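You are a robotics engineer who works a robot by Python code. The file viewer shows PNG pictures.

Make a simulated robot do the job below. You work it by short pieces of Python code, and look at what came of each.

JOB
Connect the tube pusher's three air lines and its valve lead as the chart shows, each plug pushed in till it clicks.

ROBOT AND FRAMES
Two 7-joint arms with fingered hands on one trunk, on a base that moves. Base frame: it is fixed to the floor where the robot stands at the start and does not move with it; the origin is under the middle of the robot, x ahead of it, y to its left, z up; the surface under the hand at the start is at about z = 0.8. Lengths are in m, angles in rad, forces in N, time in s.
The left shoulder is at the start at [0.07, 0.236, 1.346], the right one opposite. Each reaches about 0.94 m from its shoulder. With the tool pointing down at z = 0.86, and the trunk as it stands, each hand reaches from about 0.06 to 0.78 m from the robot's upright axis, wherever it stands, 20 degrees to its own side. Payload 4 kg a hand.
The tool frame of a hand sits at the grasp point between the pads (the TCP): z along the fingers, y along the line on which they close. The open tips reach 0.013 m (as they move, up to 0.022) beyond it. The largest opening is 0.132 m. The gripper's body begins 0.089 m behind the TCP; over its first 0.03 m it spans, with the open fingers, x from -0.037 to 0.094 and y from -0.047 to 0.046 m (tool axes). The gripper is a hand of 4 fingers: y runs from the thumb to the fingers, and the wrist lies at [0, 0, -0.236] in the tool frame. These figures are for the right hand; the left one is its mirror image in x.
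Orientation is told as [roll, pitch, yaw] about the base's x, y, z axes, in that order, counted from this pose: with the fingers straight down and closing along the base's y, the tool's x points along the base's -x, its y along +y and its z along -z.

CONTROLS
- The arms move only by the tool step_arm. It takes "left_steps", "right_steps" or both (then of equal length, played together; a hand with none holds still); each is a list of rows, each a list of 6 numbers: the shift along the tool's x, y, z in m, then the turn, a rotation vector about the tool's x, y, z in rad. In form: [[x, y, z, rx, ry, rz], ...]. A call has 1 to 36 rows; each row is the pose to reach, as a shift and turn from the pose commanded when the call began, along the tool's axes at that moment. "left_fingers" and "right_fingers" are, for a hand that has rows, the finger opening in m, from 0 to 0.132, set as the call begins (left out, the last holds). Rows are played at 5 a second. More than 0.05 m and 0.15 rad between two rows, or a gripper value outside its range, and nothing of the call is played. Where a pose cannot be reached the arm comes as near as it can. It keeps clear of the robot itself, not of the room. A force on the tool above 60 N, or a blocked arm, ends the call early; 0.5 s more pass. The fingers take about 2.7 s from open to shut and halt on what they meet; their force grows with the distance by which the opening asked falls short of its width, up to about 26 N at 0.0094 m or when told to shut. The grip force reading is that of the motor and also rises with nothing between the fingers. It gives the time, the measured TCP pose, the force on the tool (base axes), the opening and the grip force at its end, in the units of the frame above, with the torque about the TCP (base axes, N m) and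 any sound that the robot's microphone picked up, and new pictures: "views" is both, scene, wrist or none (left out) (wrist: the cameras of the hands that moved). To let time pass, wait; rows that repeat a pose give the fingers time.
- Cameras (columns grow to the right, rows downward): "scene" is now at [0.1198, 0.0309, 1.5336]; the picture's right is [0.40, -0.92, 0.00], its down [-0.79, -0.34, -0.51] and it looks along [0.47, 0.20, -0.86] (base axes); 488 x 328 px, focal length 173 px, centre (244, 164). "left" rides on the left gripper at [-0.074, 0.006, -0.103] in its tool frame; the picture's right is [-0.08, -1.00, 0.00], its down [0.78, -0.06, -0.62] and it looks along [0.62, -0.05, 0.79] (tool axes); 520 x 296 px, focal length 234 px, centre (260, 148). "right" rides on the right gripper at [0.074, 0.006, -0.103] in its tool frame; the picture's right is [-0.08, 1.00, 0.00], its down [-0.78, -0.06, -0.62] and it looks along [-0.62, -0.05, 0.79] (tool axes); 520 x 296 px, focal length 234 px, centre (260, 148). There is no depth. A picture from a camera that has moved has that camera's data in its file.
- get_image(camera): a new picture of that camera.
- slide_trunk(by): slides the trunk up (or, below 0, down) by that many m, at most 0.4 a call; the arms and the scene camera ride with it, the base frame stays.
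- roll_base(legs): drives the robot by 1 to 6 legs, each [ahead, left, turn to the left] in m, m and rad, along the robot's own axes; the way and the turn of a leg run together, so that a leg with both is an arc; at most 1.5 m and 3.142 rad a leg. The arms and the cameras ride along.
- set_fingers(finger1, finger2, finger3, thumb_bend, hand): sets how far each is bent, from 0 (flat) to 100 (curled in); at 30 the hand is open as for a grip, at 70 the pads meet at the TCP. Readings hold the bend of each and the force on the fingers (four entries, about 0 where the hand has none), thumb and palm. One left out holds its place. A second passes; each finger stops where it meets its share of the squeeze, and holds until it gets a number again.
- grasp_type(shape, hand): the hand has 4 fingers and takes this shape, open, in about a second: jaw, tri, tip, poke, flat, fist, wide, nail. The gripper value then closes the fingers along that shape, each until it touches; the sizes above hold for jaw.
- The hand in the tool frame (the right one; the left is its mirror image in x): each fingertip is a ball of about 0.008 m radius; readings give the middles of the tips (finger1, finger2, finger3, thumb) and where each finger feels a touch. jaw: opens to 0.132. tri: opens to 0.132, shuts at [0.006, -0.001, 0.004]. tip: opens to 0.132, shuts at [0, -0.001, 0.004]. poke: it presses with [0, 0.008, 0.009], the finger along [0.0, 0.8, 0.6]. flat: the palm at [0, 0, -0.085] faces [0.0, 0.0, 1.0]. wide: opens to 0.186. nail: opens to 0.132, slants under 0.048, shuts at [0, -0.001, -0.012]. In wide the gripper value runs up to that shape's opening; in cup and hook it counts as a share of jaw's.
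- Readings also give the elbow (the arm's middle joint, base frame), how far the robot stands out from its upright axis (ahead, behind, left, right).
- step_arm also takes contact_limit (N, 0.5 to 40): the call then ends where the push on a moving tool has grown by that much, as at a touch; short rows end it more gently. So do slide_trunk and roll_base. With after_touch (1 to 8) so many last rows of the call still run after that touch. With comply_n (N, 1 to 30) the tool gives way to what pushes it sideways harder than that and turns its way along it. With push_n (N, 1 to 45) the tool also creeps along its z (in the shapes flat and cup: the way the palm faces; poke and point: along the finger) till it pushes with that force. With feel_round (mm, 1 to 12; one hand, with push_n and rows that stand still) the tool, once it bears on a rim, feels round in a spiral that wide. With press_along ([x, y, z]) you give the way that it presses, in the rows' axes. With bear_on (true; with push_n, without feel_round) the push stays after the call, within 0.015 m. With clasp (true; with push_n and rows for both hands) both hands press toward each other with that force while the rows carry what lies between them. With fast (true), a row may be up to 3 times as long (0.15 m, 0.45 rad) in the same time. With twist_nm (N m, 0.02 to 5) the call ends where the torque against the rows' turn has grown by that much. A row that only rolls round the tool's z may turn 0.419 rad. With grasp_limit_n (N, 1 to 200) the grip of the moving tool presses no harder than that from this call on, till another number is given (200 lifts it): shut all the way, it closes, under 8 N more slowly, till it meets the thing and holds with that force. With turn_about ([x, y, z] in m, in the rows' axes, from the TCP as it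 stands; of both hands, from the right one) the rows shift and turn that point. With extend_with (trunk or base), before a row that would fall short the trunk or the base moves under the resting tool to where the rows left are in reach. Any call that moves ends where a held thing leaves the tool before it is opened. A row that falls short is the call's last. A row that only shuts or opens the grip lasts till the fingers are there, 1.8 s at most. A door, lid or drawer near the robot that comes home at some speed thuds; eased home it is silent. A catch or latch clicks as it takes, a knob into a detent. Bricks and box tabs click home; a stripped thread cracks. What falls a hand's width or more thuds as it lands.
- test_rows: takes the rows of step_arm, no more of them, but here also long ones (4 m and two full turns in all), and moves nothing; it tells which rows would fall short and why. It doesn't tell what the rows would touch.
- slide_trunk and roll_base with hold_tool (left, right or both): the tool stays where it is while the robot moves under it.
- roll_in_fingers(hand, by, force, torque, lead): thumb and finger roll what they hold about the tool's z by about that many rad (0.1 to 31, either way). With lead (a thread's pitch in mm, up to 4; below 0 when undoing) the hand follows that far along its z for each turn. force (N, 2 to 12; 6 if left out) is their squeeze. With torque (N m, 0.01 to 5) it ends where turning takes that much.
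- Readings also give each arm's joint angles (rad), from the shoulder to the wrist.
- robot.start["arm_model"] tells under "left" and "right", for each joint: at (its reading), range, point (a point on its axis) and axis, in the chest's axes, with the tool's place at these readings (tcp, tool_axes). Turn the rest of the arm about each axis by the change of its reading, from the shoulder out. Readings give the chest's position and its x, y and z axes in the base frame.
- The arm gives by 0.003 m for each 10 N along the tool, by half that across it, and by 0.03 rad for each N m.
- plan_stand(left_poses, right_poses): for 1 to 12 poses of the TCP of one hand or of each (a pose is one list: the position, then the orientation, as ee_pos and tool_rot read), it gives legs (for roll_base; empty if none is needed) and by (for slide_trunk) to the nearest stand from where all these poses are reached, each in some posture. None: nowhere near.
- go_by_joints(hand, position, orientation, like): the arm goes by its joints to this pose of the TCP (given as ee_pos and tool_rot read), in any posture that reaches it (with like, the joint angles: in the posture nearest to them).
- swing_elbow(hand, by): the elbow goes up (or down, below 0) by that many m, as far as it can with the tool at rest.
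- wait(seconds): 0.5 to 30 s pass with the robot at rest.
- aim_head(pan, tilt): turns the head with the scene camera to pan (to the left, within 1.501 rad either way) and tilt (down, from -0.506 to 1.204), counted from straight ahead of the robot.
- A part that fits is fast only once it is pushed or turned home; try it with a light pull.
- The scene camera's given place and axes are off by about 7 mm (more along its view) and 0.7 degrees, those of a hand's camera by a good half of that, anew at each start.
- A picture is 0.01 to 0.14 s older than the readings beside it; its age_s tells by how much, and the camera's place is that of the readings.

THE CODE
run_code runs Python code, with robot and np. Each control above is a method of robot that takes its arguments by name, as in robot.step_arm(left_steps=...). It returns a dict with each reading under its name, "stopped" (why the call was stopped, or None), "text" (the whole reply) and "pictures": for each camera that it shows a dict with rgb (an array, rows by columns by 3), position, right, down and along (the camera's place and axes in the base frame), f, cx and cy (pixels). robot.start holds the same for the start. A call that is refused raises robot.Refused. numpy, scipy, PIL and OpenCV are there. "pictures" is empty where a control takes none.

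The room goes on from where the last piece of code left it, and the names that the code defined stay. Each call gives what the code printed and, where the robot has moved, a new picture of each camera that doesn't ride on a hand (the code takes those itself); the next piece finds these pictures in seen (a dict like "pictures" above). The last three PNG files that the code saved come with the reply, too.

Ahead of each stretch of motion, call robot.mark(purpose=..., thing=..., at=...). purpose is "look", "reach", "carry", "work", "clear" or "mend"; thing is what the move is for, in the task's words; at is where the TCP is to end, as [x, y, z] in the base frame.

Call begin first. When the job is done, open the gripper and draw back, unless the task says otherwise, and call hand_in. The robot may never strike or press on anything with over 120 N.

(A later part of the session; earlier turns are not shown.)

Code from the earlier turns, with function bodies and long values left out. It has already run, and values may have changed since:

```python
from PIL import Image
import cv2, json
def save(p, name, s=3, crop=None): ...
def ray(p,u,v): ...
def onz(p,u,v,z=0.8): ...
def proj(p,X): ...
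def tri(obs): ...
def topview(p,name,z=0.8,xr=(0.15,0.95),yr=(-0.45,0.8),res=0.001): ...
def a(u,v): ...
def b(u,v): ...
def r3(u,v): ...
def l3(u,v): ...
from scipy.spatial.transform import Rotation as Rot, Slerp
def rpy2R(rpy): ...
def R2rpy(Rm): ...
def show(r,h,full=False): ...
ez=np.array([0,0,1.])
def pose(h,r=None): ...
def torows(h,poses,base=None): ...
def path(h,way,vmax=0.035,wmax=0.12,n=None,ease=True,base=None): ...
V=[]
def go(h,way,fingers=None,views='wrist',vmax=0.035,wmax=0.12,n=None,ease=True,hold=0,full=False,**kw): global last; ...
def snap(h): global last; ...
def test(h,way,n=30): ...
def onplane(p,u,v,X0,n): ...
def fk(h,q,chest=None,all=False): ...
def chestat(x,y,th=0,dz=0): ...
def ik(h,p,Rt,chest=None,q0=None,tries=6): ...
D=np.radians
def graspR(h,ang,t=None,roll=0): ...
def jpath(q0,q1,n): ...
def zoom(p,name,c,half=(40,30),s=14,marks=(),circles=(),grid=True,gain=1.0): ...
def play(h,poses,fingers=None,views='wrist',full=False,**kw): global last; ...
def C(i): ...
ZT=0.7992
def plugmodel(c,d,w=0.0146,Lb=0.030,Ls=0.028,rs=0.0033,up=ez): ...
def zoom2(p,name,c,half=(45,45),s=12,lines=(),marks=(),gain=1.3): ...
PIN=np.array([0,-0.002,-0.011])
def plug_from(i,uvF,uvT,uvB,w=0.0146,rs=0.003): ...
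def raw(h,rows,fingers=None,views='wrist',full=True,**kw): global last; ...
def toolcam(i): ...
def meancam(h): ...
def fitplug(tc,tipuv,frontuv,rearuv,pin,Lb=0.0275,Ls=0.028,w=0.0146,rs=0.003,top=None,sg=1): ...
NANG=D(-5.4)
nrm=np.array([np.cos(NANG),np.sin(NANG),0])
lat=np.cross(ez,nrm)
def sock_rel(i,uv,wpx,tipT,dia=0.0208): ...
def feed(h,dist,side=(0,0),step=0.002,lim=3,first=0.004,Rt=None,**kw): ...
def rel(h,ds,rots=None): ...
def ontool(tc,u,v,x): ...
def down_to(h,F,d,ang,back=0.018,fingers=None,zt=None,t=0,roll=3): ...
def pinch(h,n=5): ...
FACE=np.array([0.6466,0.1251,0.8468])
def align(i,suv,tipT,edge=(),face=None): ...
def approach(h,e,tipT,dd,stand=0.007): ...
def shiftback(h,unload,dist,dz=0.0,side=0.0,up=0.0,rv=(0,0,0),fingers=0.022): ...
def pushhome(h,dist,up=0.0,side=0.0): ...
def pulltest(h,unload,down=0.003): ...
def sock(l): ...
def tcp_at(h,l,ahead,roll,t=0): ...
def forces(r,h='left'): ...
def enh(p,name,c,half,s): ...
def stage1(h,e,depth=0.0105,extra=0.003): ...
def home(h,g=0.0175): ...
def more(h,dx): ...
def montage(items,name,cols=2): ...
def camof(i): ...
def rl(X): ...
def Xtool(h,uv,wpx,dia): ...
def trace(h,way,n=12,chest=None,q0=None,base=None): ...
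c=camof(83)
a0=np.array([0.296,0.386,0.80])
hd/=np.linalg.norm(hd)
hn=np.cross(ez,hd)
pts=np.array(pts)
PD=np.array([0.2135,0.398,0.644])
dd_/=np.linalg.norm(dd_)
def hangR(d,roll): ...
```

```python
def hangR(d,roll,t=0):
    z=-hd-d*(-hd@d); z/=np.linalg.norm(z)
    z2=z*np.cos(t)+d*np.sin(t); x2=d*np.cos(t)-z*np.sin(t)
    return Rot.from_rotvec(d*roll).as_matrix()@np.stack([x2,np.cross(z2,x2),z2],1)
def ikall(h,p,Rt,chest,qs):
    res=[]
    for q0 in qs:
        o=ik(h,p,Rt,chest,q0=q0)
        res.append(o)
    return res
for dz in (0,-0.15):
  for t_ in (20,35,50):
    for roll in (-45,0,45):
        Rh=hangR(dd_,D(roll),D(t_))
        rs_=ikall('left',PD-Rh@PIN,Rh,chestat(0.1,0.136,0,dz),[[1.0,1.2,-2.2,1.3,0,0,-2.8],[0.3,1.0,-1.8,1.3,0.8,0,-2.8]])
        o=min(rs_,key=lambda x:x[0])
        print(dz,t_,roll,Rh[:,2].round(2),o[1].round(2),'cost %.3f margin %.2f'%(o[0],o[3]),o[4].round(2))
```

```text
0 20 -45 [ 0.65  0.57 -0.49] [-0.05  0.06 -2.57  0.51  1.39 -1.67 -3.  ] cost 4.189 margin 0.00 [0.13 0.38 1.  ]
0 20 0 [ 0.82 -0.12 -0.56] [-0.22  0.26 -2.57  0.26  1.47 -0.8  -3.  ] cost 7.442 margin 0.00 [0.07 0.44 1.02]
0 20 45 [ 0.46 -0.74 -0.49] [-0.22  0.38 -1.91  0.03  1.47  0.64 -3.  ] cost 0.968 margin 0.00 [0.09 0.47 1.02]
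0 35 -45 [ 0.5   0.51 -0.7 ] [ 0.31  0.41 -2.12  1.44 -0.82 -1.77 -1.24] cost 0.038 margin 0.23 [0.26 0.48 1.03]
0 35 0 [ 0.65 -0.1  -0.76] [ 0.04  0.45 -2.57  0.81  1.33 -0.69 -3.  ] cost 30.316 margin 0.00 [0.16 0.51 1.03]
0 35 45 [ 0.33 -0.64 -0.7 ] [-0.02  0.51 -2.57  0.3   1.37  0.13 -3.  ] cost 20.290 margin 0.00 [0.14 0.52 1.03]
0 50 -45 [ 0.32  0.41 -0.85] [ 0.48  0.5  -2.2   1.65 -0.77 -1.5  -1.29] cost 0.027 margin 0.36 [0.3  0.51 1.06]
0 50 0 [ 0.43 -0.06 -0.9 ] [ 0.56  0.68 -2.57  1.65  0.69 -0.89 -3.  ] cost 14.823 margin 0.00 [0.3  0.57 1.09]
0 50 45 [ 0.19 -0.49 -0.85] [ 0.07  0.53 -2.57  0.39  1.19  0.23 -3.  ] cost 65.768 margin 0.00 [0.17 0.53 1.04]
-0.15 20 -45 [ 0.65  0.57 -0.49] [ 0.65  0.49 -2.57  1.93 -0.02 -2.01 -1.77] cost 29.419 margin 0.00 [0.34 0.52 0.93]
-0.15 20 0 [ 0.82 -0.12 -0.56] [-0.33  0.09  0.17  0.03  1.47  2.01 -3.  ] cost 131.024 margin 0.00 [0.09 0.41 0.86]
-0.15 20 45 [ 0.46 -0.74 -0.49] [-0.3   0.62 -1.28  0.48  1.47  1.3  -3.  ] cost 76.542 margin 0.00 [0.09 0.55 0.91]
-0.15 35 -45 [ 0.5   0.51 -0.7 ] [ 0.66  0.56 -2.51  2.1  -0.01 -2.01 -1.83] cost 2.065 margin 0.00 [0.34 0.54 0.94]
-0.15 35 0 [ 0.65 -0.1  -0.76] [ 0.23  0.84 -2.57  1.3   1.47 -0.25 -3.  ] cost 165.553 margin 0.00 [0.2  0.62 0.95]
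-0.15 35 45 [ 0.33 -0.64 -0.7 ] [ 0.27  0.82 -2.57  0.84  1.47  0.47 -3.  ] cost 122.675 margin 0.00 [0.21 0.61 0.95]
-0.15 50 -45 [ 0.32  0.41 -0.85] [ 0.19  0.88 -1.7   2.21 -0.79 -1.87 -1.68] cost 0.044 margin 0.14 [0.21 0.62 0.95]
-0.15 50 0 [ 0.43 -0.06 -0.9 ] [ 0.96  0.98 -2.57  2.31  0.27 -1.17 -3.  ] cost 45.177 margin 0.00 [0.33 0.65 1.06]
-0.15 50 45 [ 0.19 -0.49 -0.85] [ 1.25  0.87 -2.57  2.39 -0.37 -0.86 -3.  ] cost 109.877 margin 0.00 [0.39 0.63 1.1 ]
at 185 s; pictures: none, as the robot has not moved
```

```python
def test2(h,way,n=30):
    rows=torows(h,path(h,way,n=n,ease=False))
    t=robot.test_rows(**{h+'_steps':rows}); return t['text'].split('\n')[0][:330]
for t_ in (30,40,50):
    for roll in (-45,-35,-25,-15):
        Rh=hangR(dd_,D(roll),D(t_)); g=PD-Rh@PIN
        p0,Rn=pose('left'); mid=Slerp([0,1],Rot.from_matrix([Rn,Rh]))(0.5).as_matrix()
        way=[(np.array([0.235,0.50,0.85]),mid),(g-Rh[:,2]*0.045,Rh),(g,Rh)]
        print(t_,roll,test2('left',way))
```

```text
30 -45 left hand would fall short: row 7, 8, 9, 10, 11, 12, 13, 14, 15, 16, 17, 18, 19, 20, 21, 22, 23, 24, 25, 26, 27, 28, 29, 30 (row 7: joint 3, 4 at its end (1 is at the shoulder); short by 0.013 m and 0.052 rad; another posture of the arm reaches the last pose; with extend_with the robot looks for a place from which the rows are i
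30 -35 left hand would fall short: row 7, 8, 9, 10, 11, 12, 13, 14, 15, 16, 17, 18, 19, 20, 21, 22, 23, 24, 25, 26, 27, 28, 29, 30 (row 7: joint 4 at its end (1 is at the shoulder); short by 0.009 m and 0.035 rad; another posture of the arm reaches the last pose; with extend_with the robot looks for a place from which the rows are in r
30 -25 left hand would fall short: row 10, 11, 12, 13, 14, 15, 16, 17, 18, 19, 20, 21, 22, 23, 24, 25, 26, 27, 28, 29, 30 (row 10: joint 4, 7 at its end (1 is at the shoulder); short by 0.01 m and 0.052 rad; another posture of the arm reaches the last pose; with extend_with the robot looks for a place from which the rows are in reach)
30 -15 left hand would fall short: row 10, 11, 12, 13, 14, 15, 16, 17, 18, 19, 20, 21, 22, 23, 24, 25, 26, 27, 28, 29, 30 (row 10: joint 3, 4, 7 at its end (1 is at the shoulder); short by 0.006 m and 0.035 rad; another posture of the arm reaches the last pose; with extend_with the robot looks for a place from which the rows are in rea
40 -45 left hand would fall short: row 7, 8, 9, 10, 11, 12, 13, 14, 15, 16, 17, 18, 19, 20, 21, 22, 23, 24, 25, 26, 27, 28, 29, 30 (row 7: joint 3, 4 at its end (1 is at the shoulder); short by 0.011 m and 0.035 rad; another posture of the arm reaches the last pose; with extend_with the robot looks for a place from which the rows are i
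40 -35 left hand would fall short: row 7, 8, 9, 10, 11, 12, 13, 14, 15, 16, 17, 18, 19, 20, 21, 22, 23, 24, 25, 26, 27, 28, 29, 30 (row 7: joint 4 at its end (1 is at the shoulder); short by 0.009 m and 0.035 rad; another posture of the arm reaches the last pose; with extend_with the robot looks for a place from which the rows are in r
40 -25 left hand would fall short: row 8, 9, 10, 11, 12, 13, 14, 15, 16, 17, 18, 19, 20, 21, 22, 23, 24, 25, 26, 27, 28, 29, 30 (row 8: joint 4 at its end (1 is at the shoulder); short by 0.009 m and 0.035 rad; another posture of the arm reaches the last pose; with extend_with the robot looks for a place from which the rows are in reac
40 -15 left hand would fall short: row 11, 12, 13, 14, 15, 16, 17, 18, 19, 20, 21, 22, 23, 24, 25, 26, 27, 28, 29, 30 (row 11: joint 3, 4, 7 at its end (1 is at the shoulder); short by 0.007 m and 0.035 rad; another posture of the arm reaches the last pose; with extend_with the robot looks for a place from which the rows are in reach)
50 -45 left hand would fall short: row 8, 9, 10, 11, 12, 13, 14, 15, 16, 17, 18, 19, 20, 21, 22, 23, 24, 25, 26, 27, 28, 29, 30 (row 8: joint 3, 4 at its end (1 is at the shoulder); short by 0.011 m and 0.035 rad; another posture of the arm reaches the last pose; with extend_with the robot looks for a place from which the rows are in r
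50 -35 left hand would fall short: row 8, 9, 10, 11, 12, 13, 14, 15, 16, 17, 18, 19, 20, 21, 22, 23, 24, 25, 26, 27, 28, 29, 30 (row 8: joint 3, 4 at its end (1 is at the shoulder); short by 0.008 m and 0.035 rad; another posture of the arm reaches the last pose; with extend_with the robot looks for a place from which the rows are in r
50 -25 left hand would fall short: row 9, 10, 12, 13, 14, 15, 16, 17, 18, 19, 20, 21, 22, 23, 24, 25, 26, 27, 28, 29, 30 (row 9: joint 3, 4 at its end (1 is at the shoulder); short by 0.01 m and 0.052 rad; another posture of the arm reaches the last pose; with extend_with the robot looks for a place from which the rows are in reach)
50 -15 left hand would fall short: row 13, 14, 15, 16, 17, 18, 19, 20, 21, 22, 23, 24, 25, 26, 27, 28, 29, 30 (row 13: joint 3, 4, 7 at its end (1 is at the shoulder); short by 0.011 m and 0.035 rad; another posture of the arm reaches the last pose; with extend_with the robot looks for a place from which the rows are in reach)
at 185 s; pictures: scene
```

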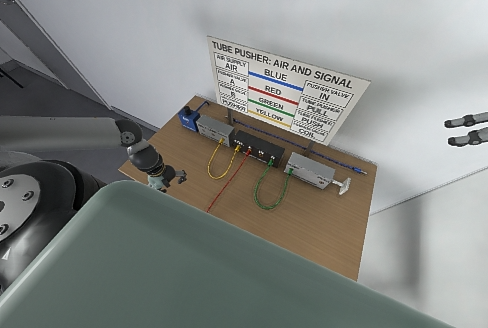

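```python
def hangRh(h,d,roll,t=0):
    Rh=hangR(d,roll,t)
    return Rh if h=='left' else Rh@np.diag([-1.,-1,1])
SPULL=FACE+lat*(-0.137)-0.003*nrm
print('right at PULL');
for bx,by in [(0.1,0.136),(0.0,0.136),(-0.05,0.2),(0,0.25),(0.1,0.25),(-0.1,0.136)]:
    o=ik('right',SPULL-0.025*nrm+ez*-0.008,graspR('right',NANG,D(3),D(4)),chestat(bx,by),q0=[1,0.8,-1.5,1.2,-0.7,0.3,0.5]); print(bx,by,o[1].round(2),'cost %.3f margin %.2f'%(o[0],o[3]),o[4].round(2))
print('right hanging')
for bx,by,th in [(0.0,0.25,0),(-0.05,0.2,0),(-0.1,0.2,0),(-0.1,0.3,0),(-0.05,0.35,0),(-0.05,0.2,25),(0.0,0.136,35),(-0.1,0.136,25),(-0.2,0.25,0)]:
  for t_,roll in ((15,-45),(30,-45),(15,-70),(30,-20)):
    Rh=hangRh('right',dd_,D(roll),D(t_)); g=PD-Rh@PIN; w=g-Rh[:,2]*0.28
    rs_=ikall('right',g,Rh,chestat(bx,by,D(th),0),[[0.5,0.3,-0.8,1.0,0,0,2.0],[0.3,0.3,-1.8,1.0,0,0.8,2.0]])
    o=min(rs_,key=lambda x:x[0])
    print(bx,by,th,'t',t_,'roll',roll,o[1].round(2),'cost %.3f margin %.2f'%(o[0],o[3]),o[4].round(2),'col %.2f'%np.hypot(w[0]-bx,w[1]-by))
```

```text
right at PULL
0.1 0.136 [ 1.35  0.56 -1.88  1.63 -1.07 -0.23  1.14] cost 0.014 margin 0.40 [ 0.47 -0.26  1.27]
0.0 0.136 [ 1.35  0.38 -1.85  1.17 -1.07 -0.05  0.91] cost 0.014 margin 0.39 [ 0.39 -0.2   1.27]
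-0.05 0.2 [ 1.34  0.36 -1.83  0.87 -1.09  0.07  0.66] cost 0.014 margin 0.38 [ 0.35 -0.13  1.26]
0 0.25 [ 1.34  0.6  -1.82  1.2  -1.07 -0.03  0.71] cost 0.012 margin 0.40 [ 0.36 -0.16  1.27]
0.1 0.25 [ 1.3   0.83 -1.8   1.65 -1.06 -0.22  0.88] cost 0.012 margin 0.40 [ 0.42 -0.22  1.27]
-0.1 0.136 [ 1.37 -0.04 -2.44  0.43 -0.81  0.64  0.95] cost 0.049 margin 0.12 [ 0.31 -0.07  1.25]
right hanging
0.0 0.25 0 t 15 roll -45 [-0.31 -0.03 -1.05  0.9   0.45  0.41  1.81] cost 0.012 margin 0.37 [-0.02  0.05  1.01] col 0.03
0.0 0.25 0 t 30 roll -45 [-0.26  0.08 -1.19  1.17  0.45 -0.08  1.85] cost 0.009 margin 0.48 [-0.01  0.01  1.01] col 0.06
0.0 0.25 0 t 15 roll -70 [-0.15  0.12 -1.03  0.94 -0.1   0.46  1.67] cost 0.006 margin 0.52 [ 0.03 -0.    1.  ] col 0.14
0.0 0.25 0 t 30 roll -20 [-0.32 -0.21 -1.19  0.86  0.9  -0.08  1.97] cost 0.029 margin 0.19 [-0.02  0.12  1.02] col 0.10
-0.05 0.2 0 t 15 roll -45 [-0.2  -0.19 -0.99  0.71  0.39  0.41  1.78] cost 0.022 margin 0.21 [-0.03  0.06  1.01] col 0.09
-0.05 0.2 0 t 30 roll -45 [-0.14 -0.06 -1.2   1.    0.43 -0.12  1.9 ] cost 0.014 margin 0.34 [-0.01  0.01  1.  ] col 0.13
-0.05 0.2 0 t 15 roll -70 [-0.02 -0.02 -1.06  0.75 -0.08  0.46  1.73] cost 0.010 margin 0.38 [ 0.03 -0.    1.  ] col 0.16
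-0.05 0.2 0 t 30 roll -20 [-0.14 -0.4  -1.27  0.53  0.89 -0.15  2.15] cost 0.057 margin 0.00 [-0.01  0.13  1.04] col 0.16
-0.1 0.2 0 t 15 roll -45 [-0.11 -0.21 -0.96  0.67  0.34  0.38  1.81] cost 0.023 margin 0.19 [-0.05  0.06  1.01] col 0.13
-0.1 0.2 0 t 30 roll -45 [-0.05 -0.08 -1.16  0.96  0.36 -0.14  1.94] cost 0.014 margin 0.33 [-0.03  0.02  1.  ] col 0.17
-0.1 0.2 0 t 15 roll -70 [ 0.09 -0.07 -1.05  0.64 -0.11  0.49  1.77] cost 0.013 margin 0.34 [0.02 0.01 1.  ] col 0.21
-0.1 0.2 0 t 30 roll -20 [-0.04 -0.4  -1.28  0.52  0.83 -0.22  2.2 ] cost 0.057 margin 0.00 [-0.03  0.13  1.04] col 0.19
-0.1 0.3 0 t 15 roll -45 [-0.19  0.08 -0.95  1.01  0.28  0.3   1.85] cost 0.008 margin 0.48 [-0.08  0.06  1.  ] col 0.14
-0.1 0.3 0 t 30 roll -45 [-0.17  0.16 -0.99  1.24  0.22 -0.14  1.87] cost 0.006 margin 0.56 [-0.07  0.04  1.  ] col 0.17
-0.1 0.3 0 t 15 roll -70 [-0.02  0.16 -0.88  0.89 -0.31  0.46  1.67] cost 0.004 margin 0.56 [-0.01  0.03  1.  ] col 0.25
-0.1 0.3 0 t 30 roll -20 [-0.18 -0.05 -1.15  1.06  0.77 -0.25  1.99] cost 0.015 margin 0.35 [-0.08  0.11  1.  ] col 0.13
-0.05 0.35 0 t 15 roll -45 [-0.31  0.2  -0.93  1.13  0.29  0.35  1.84] cost 0.006 margin 0.60 [-0.07  0.07  1.01] col 0.14
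-0.05 0.35 0 t 30 roll -45 [-0.29  0.29 -0.99  1.37  0.24 -0.09  1.86] cost 0.005 margin 0.69 [-0.06  0.04  1.01] col 0.15
-0.05 0.35 0 t 15 roll -70 [-0.15  0.28 -0.81  1.03 -0.35  0.49  1.62] cost 0.003 margin 0.68 [-0.01  0.04  1.01] col 0.24
-0.05 0.35 0 t 30 roll -20 [-0.32  0.07 -1.09  1.23  0.76 -0.18  1.93] cost 0.011 margin 0.47 [-0.07  0.12  1.01] col 0.07
-0.05 0.2 25 t 15 roll -45 [-0.27 -0.15 -0.82  0.82  0.65  0.41  1.97] cost 0.021 margin 0.25 [0.02 0.05 1.01] col 0.09
-0.05 0.2 25 t 30 roll -45 [-0.23  0.02 -1.03  1.13  0.65 -0.13  2.02] cost 0.012 margin 0.42 [0.05 0.01 1.  ] col 0.13
-0.05 0.2 25 t 15 roll -70 [-0.21  0.09 -0.82  0.96  0.15  0.48  1.83] cost 0.008 margin 0.49 [ 0.07 -0.01  1.  ] col 0.16
-0.05 0.2 25 t 30 roll -20 [-0.14 -0.29 -1.09  0.74  1.07 -0.26  2.23] cost 0.044 margin 0.11 [0.03 0.11 1.02] col 0.16
0.0 0.136 35 t 15 roll -45 [-0.23 -0.4  -0.55  0.57  0.67  0.62  1.9 ] cost 0.096 margin 0.00 [0.07 0.08 1.03] col 0.11
0.0 0.136 35 t 30 roll -45 [-0.19 -0.16 -1.06  0.92  0.84 -0.11  2.12] cost 0.024 margin 0.24 [0.11 0.02 1.01] col 0.13
0.0 0.136 35 t 15 roll -70 [-0.22 -0.07 -0.82  0.82  0.36  0.52  1.89] cost 0.014 margin 0.33 [ 0.12 -0.01  1.  ] col 0.11
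0.0 0.136 35 t 30 roll -20 [ 0.11 -0.4  -1.8   0.38  0.97 -0.97  3.  ] cost 0.117 margin 0.00 [0.12 0.13 1.04] col 0.21
-0.1 0.136 25 t 15 roll -45 [-0.1  -0.31 -0.64  0.61  0.52  0.46  1.86] cost 0.036 margin 0.09 [0.01 0.06 1.02] col 0.16
-0.1 0.136 25 t 30 roll -45 [-0.05 -0.1  -1.05  0.94  0.61 -0.18  2.1 ] cost 0.018 margin 0.30 [0.04 0.01 1.  ] col 0.20
-0.1 0.136 25 t 15 roll -70 [-0.03 -0.04 -0.8   0.75  0.12  0.47  1.85] cost 0.012 margin 0.36 [ 0.06 -0.01  1.  ] col 0.21
-0.1 0.136 25 t 30 roll -20 [ 0.2  -0.36 -1.64  0.43  0.86 -0.77  2.85] cost 0.080 margin 0.04 [0.06 0.11 1.04] col 0.24
-0.2 0.25 0 t 15 roll -45 [ 0.04 -0.12 -0.9   0.7   0.21  0.31  1.88] cost 0.016 margin 0.28 [-0.09  0.08  1.  ] col 0.23
-0.2 0.25 0 t 30 roll -45 [ 0.07 -0.02 -1.    0.96  0.14 -0.15  1.96] cost 0.011 margin 0.38 [-0.09  0.05  1.  ] col 0.26
-0.2 0.25 0 t 15 roll -70 [ 0.31 -0.08 -1.14  0.41 -0.13  0.63  1.97] cost 0.020 margin 0.32 [-0.01  0.07  1.02] col 0.32
-0.2 0.25 0 t 30 roll -20 [ 0.09 -0.24 -1.19  0.71  0.66 -0.32  2.18] cost 0.030 margin 0.16 [-0.09  0.12  1.02] col 0.24
at 185 s; pictures: none, as the robot has not moved
```

```python
print('left hanging')
for bx,by,th in [(0.0,0.136,0),(-0.1,0.136,0),(-0.1,0.2,0),(-0.2,0.136,0),(-0.05,0.2,-20),(-0.1,0.3,-20)]:
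  for t_,roll in ((15,-45),(30,-45),(30,-25),(20,-65)):
    Rh=hangRh('left',dd_,D(roll),D(t_)); g=PD-Rh@PIN; w=g-Rh[:,2]*0.28
    rs_=ikall('left',g,Rh,chestat(bx,by,D(th),0),[[0.31,0.41,-2.12,1.44,-0.82,-1.77,-1.24],[0.5,0.5,-2.2,1.3,0.3,-1.2,-2.4]])
    o=min(rs_,key=lambda x:x[0])
    print(bx,by,th,'t',t_,'roll',roll,o[1].round(2),'cost %.3f margin %.2f'%(o[0],o[3]),o[4].round(2),'col %.2f'%np.hypot(w[0]-bx,w[1]-by))
print('later')
SIN=FACE+lat*0.150-0.003*nrm; SAIR=FACE+lat*0.58-0.003*nrm
T={'PULL':(SPULL-0.025*nrm-ez*0.008,graspR('left',NANG,D(3),D(-4))),'blue':(np.array([0.786,-0.155,0.798]),graspR('left',D(-95),0,D(-3))),'IN':(SIN-0.025*nrm-ez*0.008,graspR('left',NANG,D(3),D(-4))),'AIR':(SAIR-0.025*nrm-ez*0.008,graspR('left',NANG,D(3),D(-4)))}
for bx,by,th,dz in [(0.12,0.14,-25,0),(0.12,0.14,-25,-0.1),(0.13,0.15,-35,-0.1),(0.15,0.16,-35,-0.05)]:
    for k,(g,Rh) in T.items():
        o=ik('left',g,Rh,chestat(bx,by,D(th),dz),q0=[1.3,0.6,-1.8,1.2,-1,0,0]); print(bx,by,th,dz,k,o[1].round(2),'cost %.3f margin %.2f'%(o[0],o[3]),o[4].round(2))
```

```text
left hanging
0.0 0.136 0 t 15 roll -45 [ 0.33  0.25 -2.12  1.11 -0.78 -1.89 -1.29] cost 0.049 margin 0.11 [0.17 0.43 1.02] col 0.11
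0.0 0.136 0 t 30 roll -45 [ 0.44  0.39 -2.09  1.39 -0.81 -1.72 -1.35] cost 0.033 margin 0.29 [0.2  0.48 1.04] col 0.13
0.0 0.136 0 t 30 roll -25 [ 0.6   0.22 -2.57  1.42 -1.07 -1.63 -0.91] cost 0.067 margin 0.00 [0.24 0.43 1.05] col 0.19
0.0 0.136 0 t 20 roll -65 [ 0.25  0.28 -1.76  1.1  -0.6  -1.9  -1.55] cost 0.039 margin 0.11 [0.15 0.44 1.01] col 0.11
-0.1 0.136 0 t 15 roll -45 [ 0.5   0.22 -2.15  1.06 -0.81 -1.73 -1.35] cost 0.037 margin 0.28 [0.12 0.42 1.04] col 0.16
-0.1 0.136 0 t 30 roll -45 [ 0.61  0.37 -2.1   1.34 -0.76 -1.55 -1.48] cost 0.025 margin 0.46 [0.15 0.47 1.06] col 0.20
-0.1 0.136 0 t 30 roll -25 [ 0.62  0.44 -2.57  1.39  1.06 -1.3  -3.  ] cost 0.100 margin 0.00 [0.14 0.5  1.07] col 0.23
-0.1 0.136 0 t 20 roll -65 [ 0.39  0.21 -1.72  0.96 -0.73 -1.77 -1.56] cost 0.029 margin 0.24 [0.1  0.41 1.02] col 0.20
-0.1 0.2 0 t 15 roll -45 [ 0.45  0.1  -2.08  0.98 -0.77 -1.76 -1.45] cost 0.038 margin 0.25 [0.11 0.44 1.03] col 0.13
-0.1 0.2 0 t 30 roll -45 [ 0.53  0.27 -1.97  1.27 -0.77 -1.62 -1.57] cost 0.025 margin 0.39 [0.13 0.5  1.04] col 0.17
-0.1 0.2 0 t 30 roll -25 [ 0.78  0.18 -2.51  1.43 -0.65 -1.47 -1.43] cost 0.050 margin 0.05 [0.2  0.48 1.08] col 0.18
-0.1 0.2 0 t 20 roll -65 [ 0.37  0.05 -1.7   0.82 -0.7  -1.79 -1.61] cost 0.033 margin 0.22 [0.09 0.42 1.02] col 0.20
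-0.2 0.136 0 t 15 roll -45 [ 0.64  0.17 -2.22  0.96 -0.64 -1.52 -1.55] cost 0.031 margin 0.34 [0.06 0.41 1.06] col 0.25
-0.2 0.136 0 t 30 roll -45 [ 0.72  0.35 -2.08  1.22 -0.57 -1.38 -1.75] cost 0.020 margin 0.48 [0.08 0.46 1.08] col 0.29
-0.2 0.136 0 t 30 roll -25 [ 0.83  0.45 -2.48  1.38  0.36 -1.22 -2.47] cost 0.054 margin 0.08 [0.09 0.5  1.11] col 0.30
-0.2 0.136 0 t 20 roll -65 [ 0.53  0.1  -1.78  0.7  -0.67 -1.55 -1.69] cost 0.021 margin 0.46 [0.04 0.37 1.04] col 0.30
-0.05 0.2 -20 t 15 roll -45 [ 0.21  0.3  -1.82  1.12 -0.58 -1.92 -1.45] cost 0.042 margin 0.08 [0.18 0.45 1.01] col 0.09
-0.05 0.2 -20 t 30 roll -45 [ 0.25  0.47 -1.74  1.39 -0.65 -1.77 -1.48] cost 0.027 margin 0.23 [0.21 0.49 1.03] col 0.13
-0.05 0.2 -20 t 30 roll -25 [ 0.46  0.41 -2.2   1.45 -0.85 -1.7  -1.16] cost 0.037 margin 0.31 [0.26 0.46 1.04] col 0.15
-0.05 0.2 -20 t 20 roll -65 [ 0.12  0.29 -1.47  1.09 -0.42 -1.93 -1.66] cost 0.040 margin 0.07 [0.16 0.45 1.01] col 0.15
-0.1 0.3 -20 t 15 roll -45 [ 0.3   0.1  -1.75  0.91 -0.63 -1.87 -1.55] cost 0.039 margin 0.13 [0.14 0.47 1.01] col 0.14
-0.1 0.3 -20 t 30 roll -45 [ 0.3   0.28 -1.6   1.23 -0.65 -1.77 -1.65] cost 0.027 margin 0.24 [0.16 0.53 1.02] col 0.17
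-0.1 0.3 -20 t 30 roll -25 [ 0.5   0.31 -2.03  1.37 -0.77 -1.65 -1.43] cost 0.027 margin 0.36 [0.22 0.52 1.04] col 0.13
-0.1 0.3 -20 t 20 roll -65 [ 0.26  0.02 -1.4   0.76 -0.56 -1.88 -1.65] cost 0.040 margin 0.12 [0.13 0.44 1.01] col 0.23
later
0.12 0.14 -25 0 PULL [ 1.37  0.35 -1.91  1.57 -1.08 -0.24  1.54] cost 0.016 margin 0.38 [0.62 0.27 1.27]
0.12 0.14 -25 0 blue [ 1.28 -0.26 -2.57  0.29 -0.73  0.69 -0.15] cost 22.199 margin 0.00 [0.52 0.1  1.23]
0.12 0.14 -25 0 IN [ 1.06  1.18 -1.61  1.94 -1.05 -0.36  0.99] cost 0.010 margin 0.42 [0.54 0.55 1.27]
0.12 0.14 -25 0 AIR [ 0.13  1.59 -0.98  1.15 -0.71  0.4   0.07] cost 0.001 margin 0.76 [0.45 0.63 1.33]
0.12 0.14 -25 -0.1 PULL [ 1.67  0.36 -2.02  1.77 -1.09 -0.05  1.73] cost 0.021 margin 0.38 [0.63 0.27 1.27]
0.12 0.14 -25 -0.1 blue [ 1.45 -0.28 -2.57  0.36 -0.86  0.81 -0.18] cost 9.576 margin 0.00 [0.53 0.09 1.18]
0.12 0.14 -25 -0.1 IN [ 1.52  1.26 -1.85  2.13 -1.21 -0.21  1.17] cost 0.026 margin 0.25 [0.54 0.56 1.23]
0.12 0.14 -25 -0.1 AIR [ 0.11  1.85 -0.99  1.37 -0.67  0.5   0.2 ] cost 0.002 margin 0.71 [0.44 0.63 1.32]
0.13 0.15 -35 -0.1 PULL [ 1.67  0.57 -2.02  1.92 -1.11 -0.12  1.84] cost 0.023 margin 0.35 [0.67 0.26 1.26]
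0.13 0.15 -35 -0.1 blue [ 1.45 -0.13 -2.57  0.37 -0.91  0.85 -0.18] cost 0.959 margin 0.00 [0.56 0.06 1.18]
0.13 0.15 -35 -0.1 IN [ 0.93  1.53 -1.28  2.26 -1.23 -0.26  1.19] cost 0.028 margin 0.24 [0.55 0.56 1.23]
0.13 0.15 -35 -0.1 AIR [ 0.1   2.   -1.49  1.47 -0.1   0.57  0.5 ] cost 0.005 margin 0.56 [0.5  0.58 1.36]
0.15 0.16 -35 -0.05 PULL [ 1.52  0.52 -1.99  1.86 -1.1  -0.23  1.82] cost 0.021 margin 0.36 [0.68 0.25 1.27]
0.15 0.16 -35 -0.05 blue [ 1.36 -0.16 -2.57  0.34 -0.85  0.8  -0.13] cost 1.711 margin 0.00 [0.57 0.07 1.2 ]
0.15 0.16 -35 -0.05 IN [ 0.85  1.46 -1.37  2.23 -1.1  -0.39  1.17] cost 0.019 margin 0.29 [0.58 0.56 1.26]
0.15 0.16 -35 -0.05 AIR [ 0.09  1.91 -1.54  1.48 -0.04  0.47  0.51] cost 0.004 margin 0.65 [0.53 0.59 1.38]
at 185 s; pictures: none, as the robot has not moved
```

```python
def topv(p,z,xr,yr,res):
    xs=np.arange(xr[1],xr[0],-res); ys=np.arange(yr[1],yr[0],-res)
    Y,X=np.meshgrid(ys,xs); Dd=np.stack([X,Y,np.full_like(X,z)],-1)-p['position']; Z=Dd@p['along']
    U=p['cx']+p['f']*(Dd@p['right'])/Z; W=p['cy']+p['f']*(Dd@p['down'])/Z; U[Z<=0]=-99
    im=cv2.remap(np.asarray(p['rgb']).astype(np.uint8),(U-0.5).astype(np.float32),(W-0.5).astype(np.float32),cv2.INTER_LINEAR); im=np.ascontiguousarray(im)
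    T=lambda x,y:(int((yr[1]-y)/res),int((xr[1]-x)/res))
    cv2.circle(im,T(0.1,0.136),int(0.29/res),(255,255,0),1); cv2.circle(im,T(-0.15,0.136),int(0.29/res),(255,0,0),1)
    return im
ids=[i for i in range(len(V)) if V[i]['h']=='left' and 'tcp' in V[i]]
print([(i,V[i]['tcp'][0].round(2).tolist(),int(np.degrees(np.arctan2(V[i]['tcp'][1][1,0],V[i]['tcp'][1][0,0])))) for i in ids if V[i]['tcp'][0][0]<0.5])
ims=[topv(C(i),0,(-1.3,0.7),(-1.0,1.3),0.004) for i in (83,72,47)]
Image.fromarray(np.concatenate(ims,1)).save('a.png')
```

```text
[(1, [0.33, 0.41, 1.17], -179), (4, [0.47, -0.06, 0.96], -94), (5, [0.47, -0.1, 0.85], -95), (6, [0.47, -0.12, 0.81], -94), (7, [0.47, -0.12, 0.81], -94), (8, [0.47, -0.09, 0.86], -80), (9, [0.47, -0.09, 0.86], -80), (10, [0.48, -0.1, 0.83], -92), (11, [0.47, -0.1, 0.8], -93), (12, [0.47, -0.11, 0.8], -93), (13, [0.47, -0.1, 0.8], -93), (14, [0.47, -0.11, 0.83], -93), (28, [0.47, 0.46, 0.84], 71), (29, [0.47, 0.47, 0.8], 75), (30, [0.47, 0.47, 0.8], 75), (31, [0.47, 0.47, 0.83], 75), (41, [0.37, -0.04, 0.85], -95), (42, [0.36, -0.03, 0.8], -95), (43, [0.36, -0.03, 0.8], -95), (44, [0.36, -0.04, 0.81], -95), (45, [0.36, -0.04, 0.81], -95), (47, [0.48, 0.14, 0.9], -80), (61, [0.36, 0.7, 0.84], 83), (62, [0.36, 0.72, 0.8], 85), (63, [0.36, 0.72, 0.8], 85), (64, [0.36, 0.72, 0.83], 85), (72, [0.36, 0.52, 0.84], 90), (73, [0.36, 0.54, 0.8], 93), (74, [0.36, 0.54, 0.8], 93), (75, [0.36, 0.54, 0.81], 93), (83, [0.35, 0.55, 0.87], -119)]
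at 185 s; pictures: a.png
```

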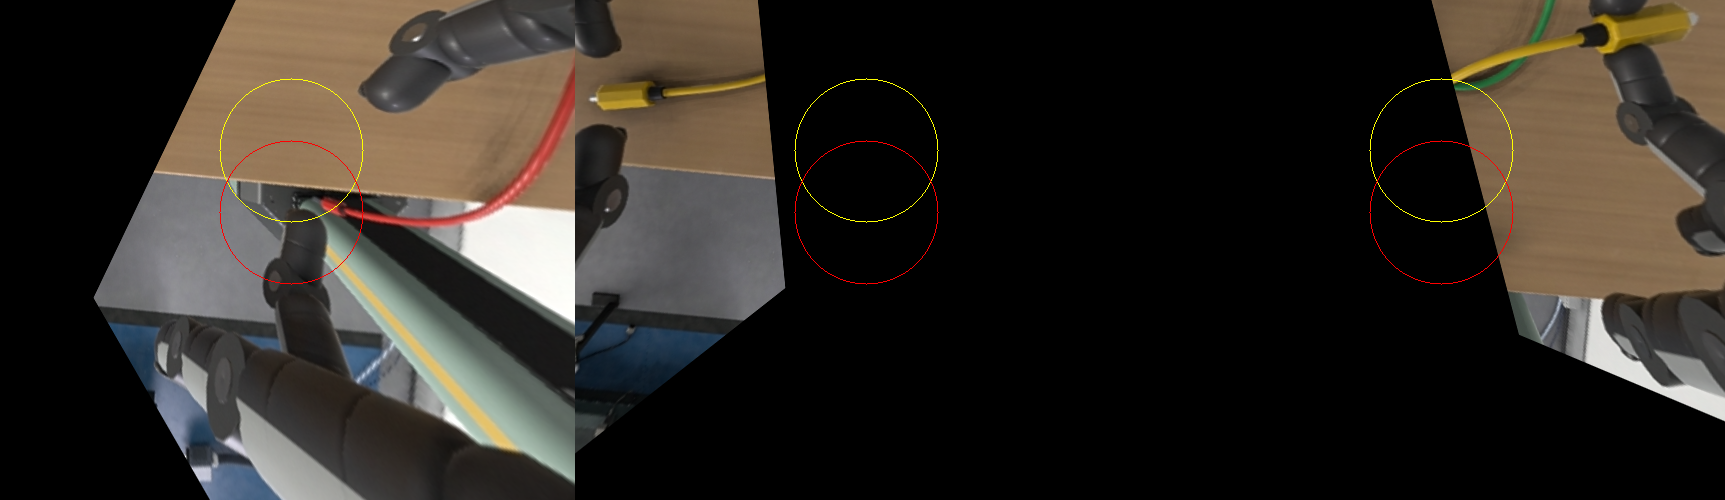

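```python
save(V[1],'a.png'); save(V[61],'b.png')
ims=[topv(C(i),0,(-1.3,0.7),(-1.0,1.5),0.003) for i in (1,61)]
Image.fromarray(np.concatenate(ims,1)).save('c.png')
```

```text
at 185 s; pictures: a.png, b.png, c.png
```

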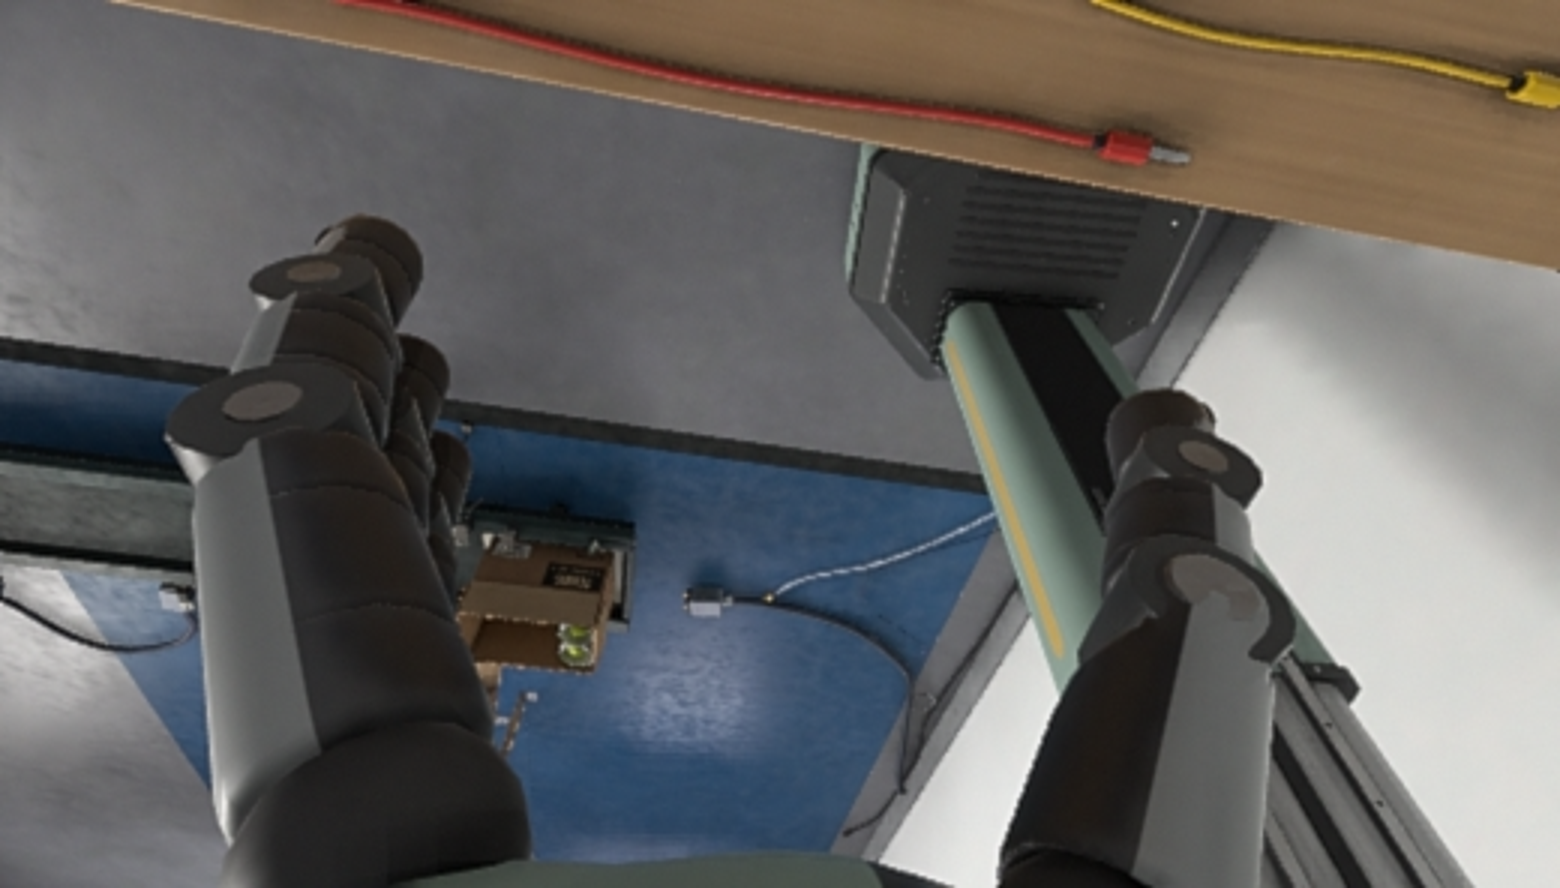

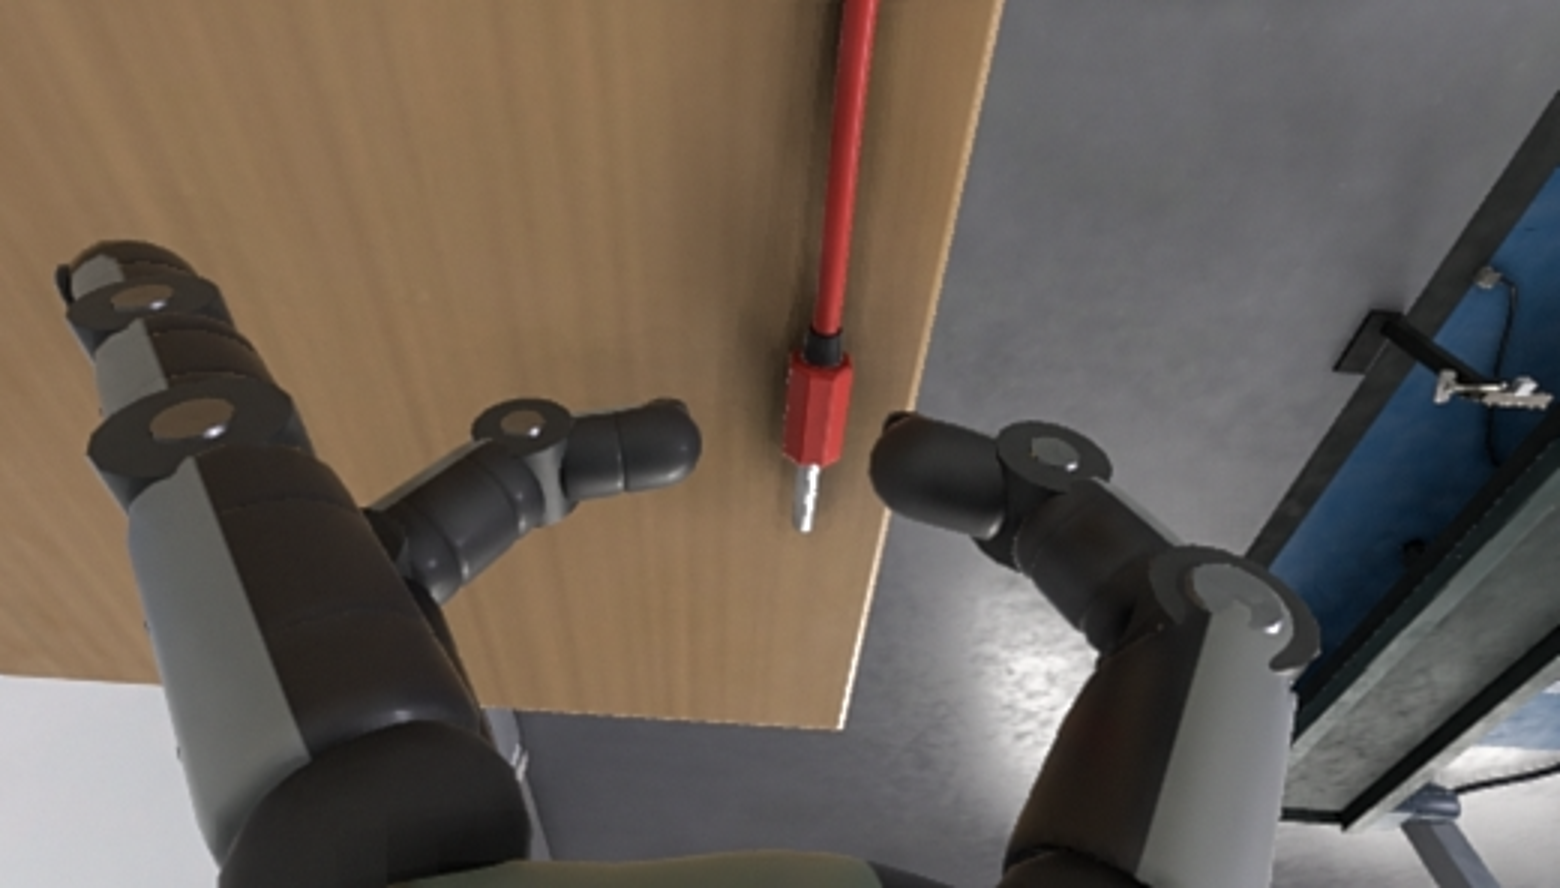

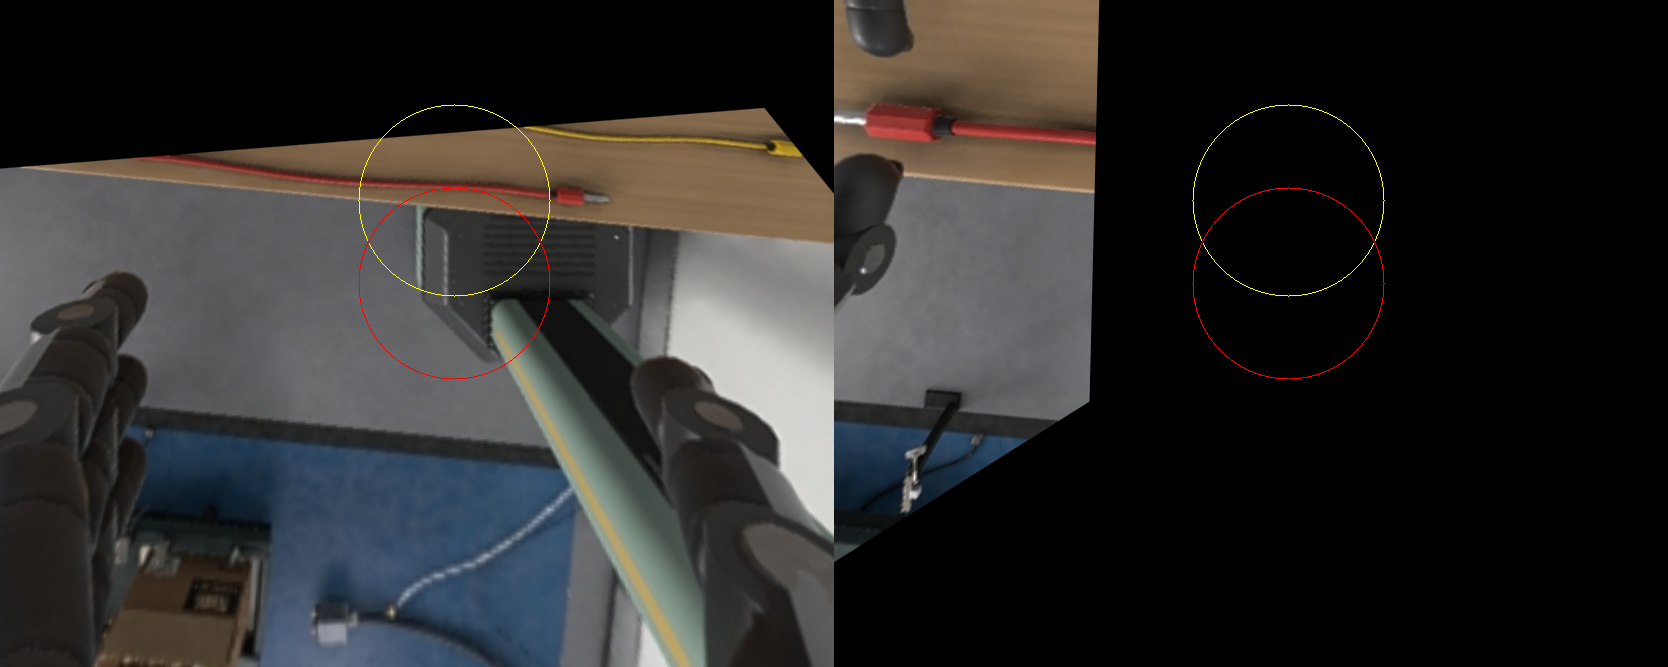

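```python
for bx,by,th,dz in [(0.13,0.15,-35,0),(0.13,0.15,-45,0),(0.13,0.15,-55,0),(0.17,0.19,-45,0),(0.17,0.19,-55,0),(0.13,0.15,-45,-0.1),(0.05,0.07,-45,0)]:
    s=''
    for t_ in (0,10,20):
        o=ik('left',np.array([0.786,-0.155,0.798]),graspR('left',D(-95),D(t_),D(-3)),chestat(bx,by,D(th),dz),q0=[1.3,0.3,-1.8,0.9,-1,0,0]); s+=' | t%d %s c%.3f'%(t_,o[1].round(2),o[0])
    print(bx,by,th,dz,'leg %.3f'%np.hypot(bx-0.30,by+0.17),s)
for k in ('PULL','IN','AIR'):
    o=ik('left',*T[k],chestat(0.15,0.17,D(-48),0),q0=[1.3,0.6,-1.8,1.2,-1,0,0]); print(k,o[1].round(2),'cost %.3f margin %.2f'%(o[0],o[3]),o[4].round(2))
```

```text
0.13 0.15 -35 0 leg 0.362  | t0 [ 1.28 -0.13 -2.57  0.29 -0.75  0.74 -0.12] c6.344 | t10 [ 1.24 -0.08 -2.57  0.26 -0.56  0.8  -0.04] c0.632 | t20 [ 1.25  0.06 -2.28  0.39 -0.56  0.65 -0.22] c0.033
0.13 0.15 -45 0 leg 0.362  | t0 [ 1.27  0.04 -2.57  0.3  -0.77  0.8  -0.11] c0.205 | t10 [ 1.26  0.25 -2.01  0.48 -0.91  0.41 -0.44] c0.017 | t20 [ 1.14  0.46 -1.57  0.7  -0.91  0.16 -0.64] c0.006
0.13 0.15 -55 0 leg 0.362  | t0 [ 1.27  0.42 -1.96  0.56 -1.07  0.3  -0.44] c0.018 | t10 [ 1.17  0.65 -1.65  0.84 -0.99  0.11 -0.49] c0.008 | t20 [ 1.03  0.79 -1.45  1.   -0.87  0.07 -0.56] c0.003
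0.17 0.19 -45 0 leg 0.383  | t0 [ 1.27 -0.04 -2.57  0.31 -0.78  0.78 -0.04] c0.284 | t10 [ 1.26  0.18 -1.96  0.5  -0.93  0.34 -0.39] c0.017 | t20 [ 1.13  0.4  -1.54  0.75 -0.91  0.07 -0.57] c0.005
0.17 0.19 -55 0 leg 0.383  | t0 [ 1.27  0.33 -1.96  0.57 -1.08  0.29 -0.35] c0.018 | t10 [ 1.18  0.58 -1.65  0.87 -1.    0.06 -0.4 ] c0.008 | t20 [ 1.04  0.73 -1.44  1.04 -0.88 -0.01 -0.48] c0.003
0.13 0.15 -45 -0.1 leg 0.362  | t0 [ 1.49  0.19 -2.21  0.59 -1.12  0.54 -0.34] c0.031 | t10 [ 1.45  0.45 -1.89  0.87 -1.07  0.27 -0.37] c0.014 | t20 [ 1.35  0.62 -1.69  1.05 -0.98  0.16 -0.41] c0.008
0.05 0.07 -45 0 leg 0.347  | t0 [ 1.25  0.2  -2.57  0.27 -0.72  0.84 -0.25] c0.918 | t10 [ 1.27  0.32 -2.38  0.38 -0.64  0.76 -0.3 ] c0.037 | t20 [ 1.21  0.48 -1.95  0.47 -0.75  0.56 -0.61] c0.013
PULL [ 1.28  0.81 -1.85  1.9  -1.1  -0.41  1.78] cost 0.017 margin 0.37 [0.71 0.25 1.26]
IN [ 0.12  1.67 -1.06  2.21 -0.6  -0.42  1.09] cost 0.009 margin 0.30 [0.64 0.5  1.36]
AIR [-0.4   1.65 -1.78  1.24  0.75  0.34  1.01] cost 0.009 margin 0.72 [0.63 0.52 1.35]
at 185 s; pictures: none, as the robot has not moved
```

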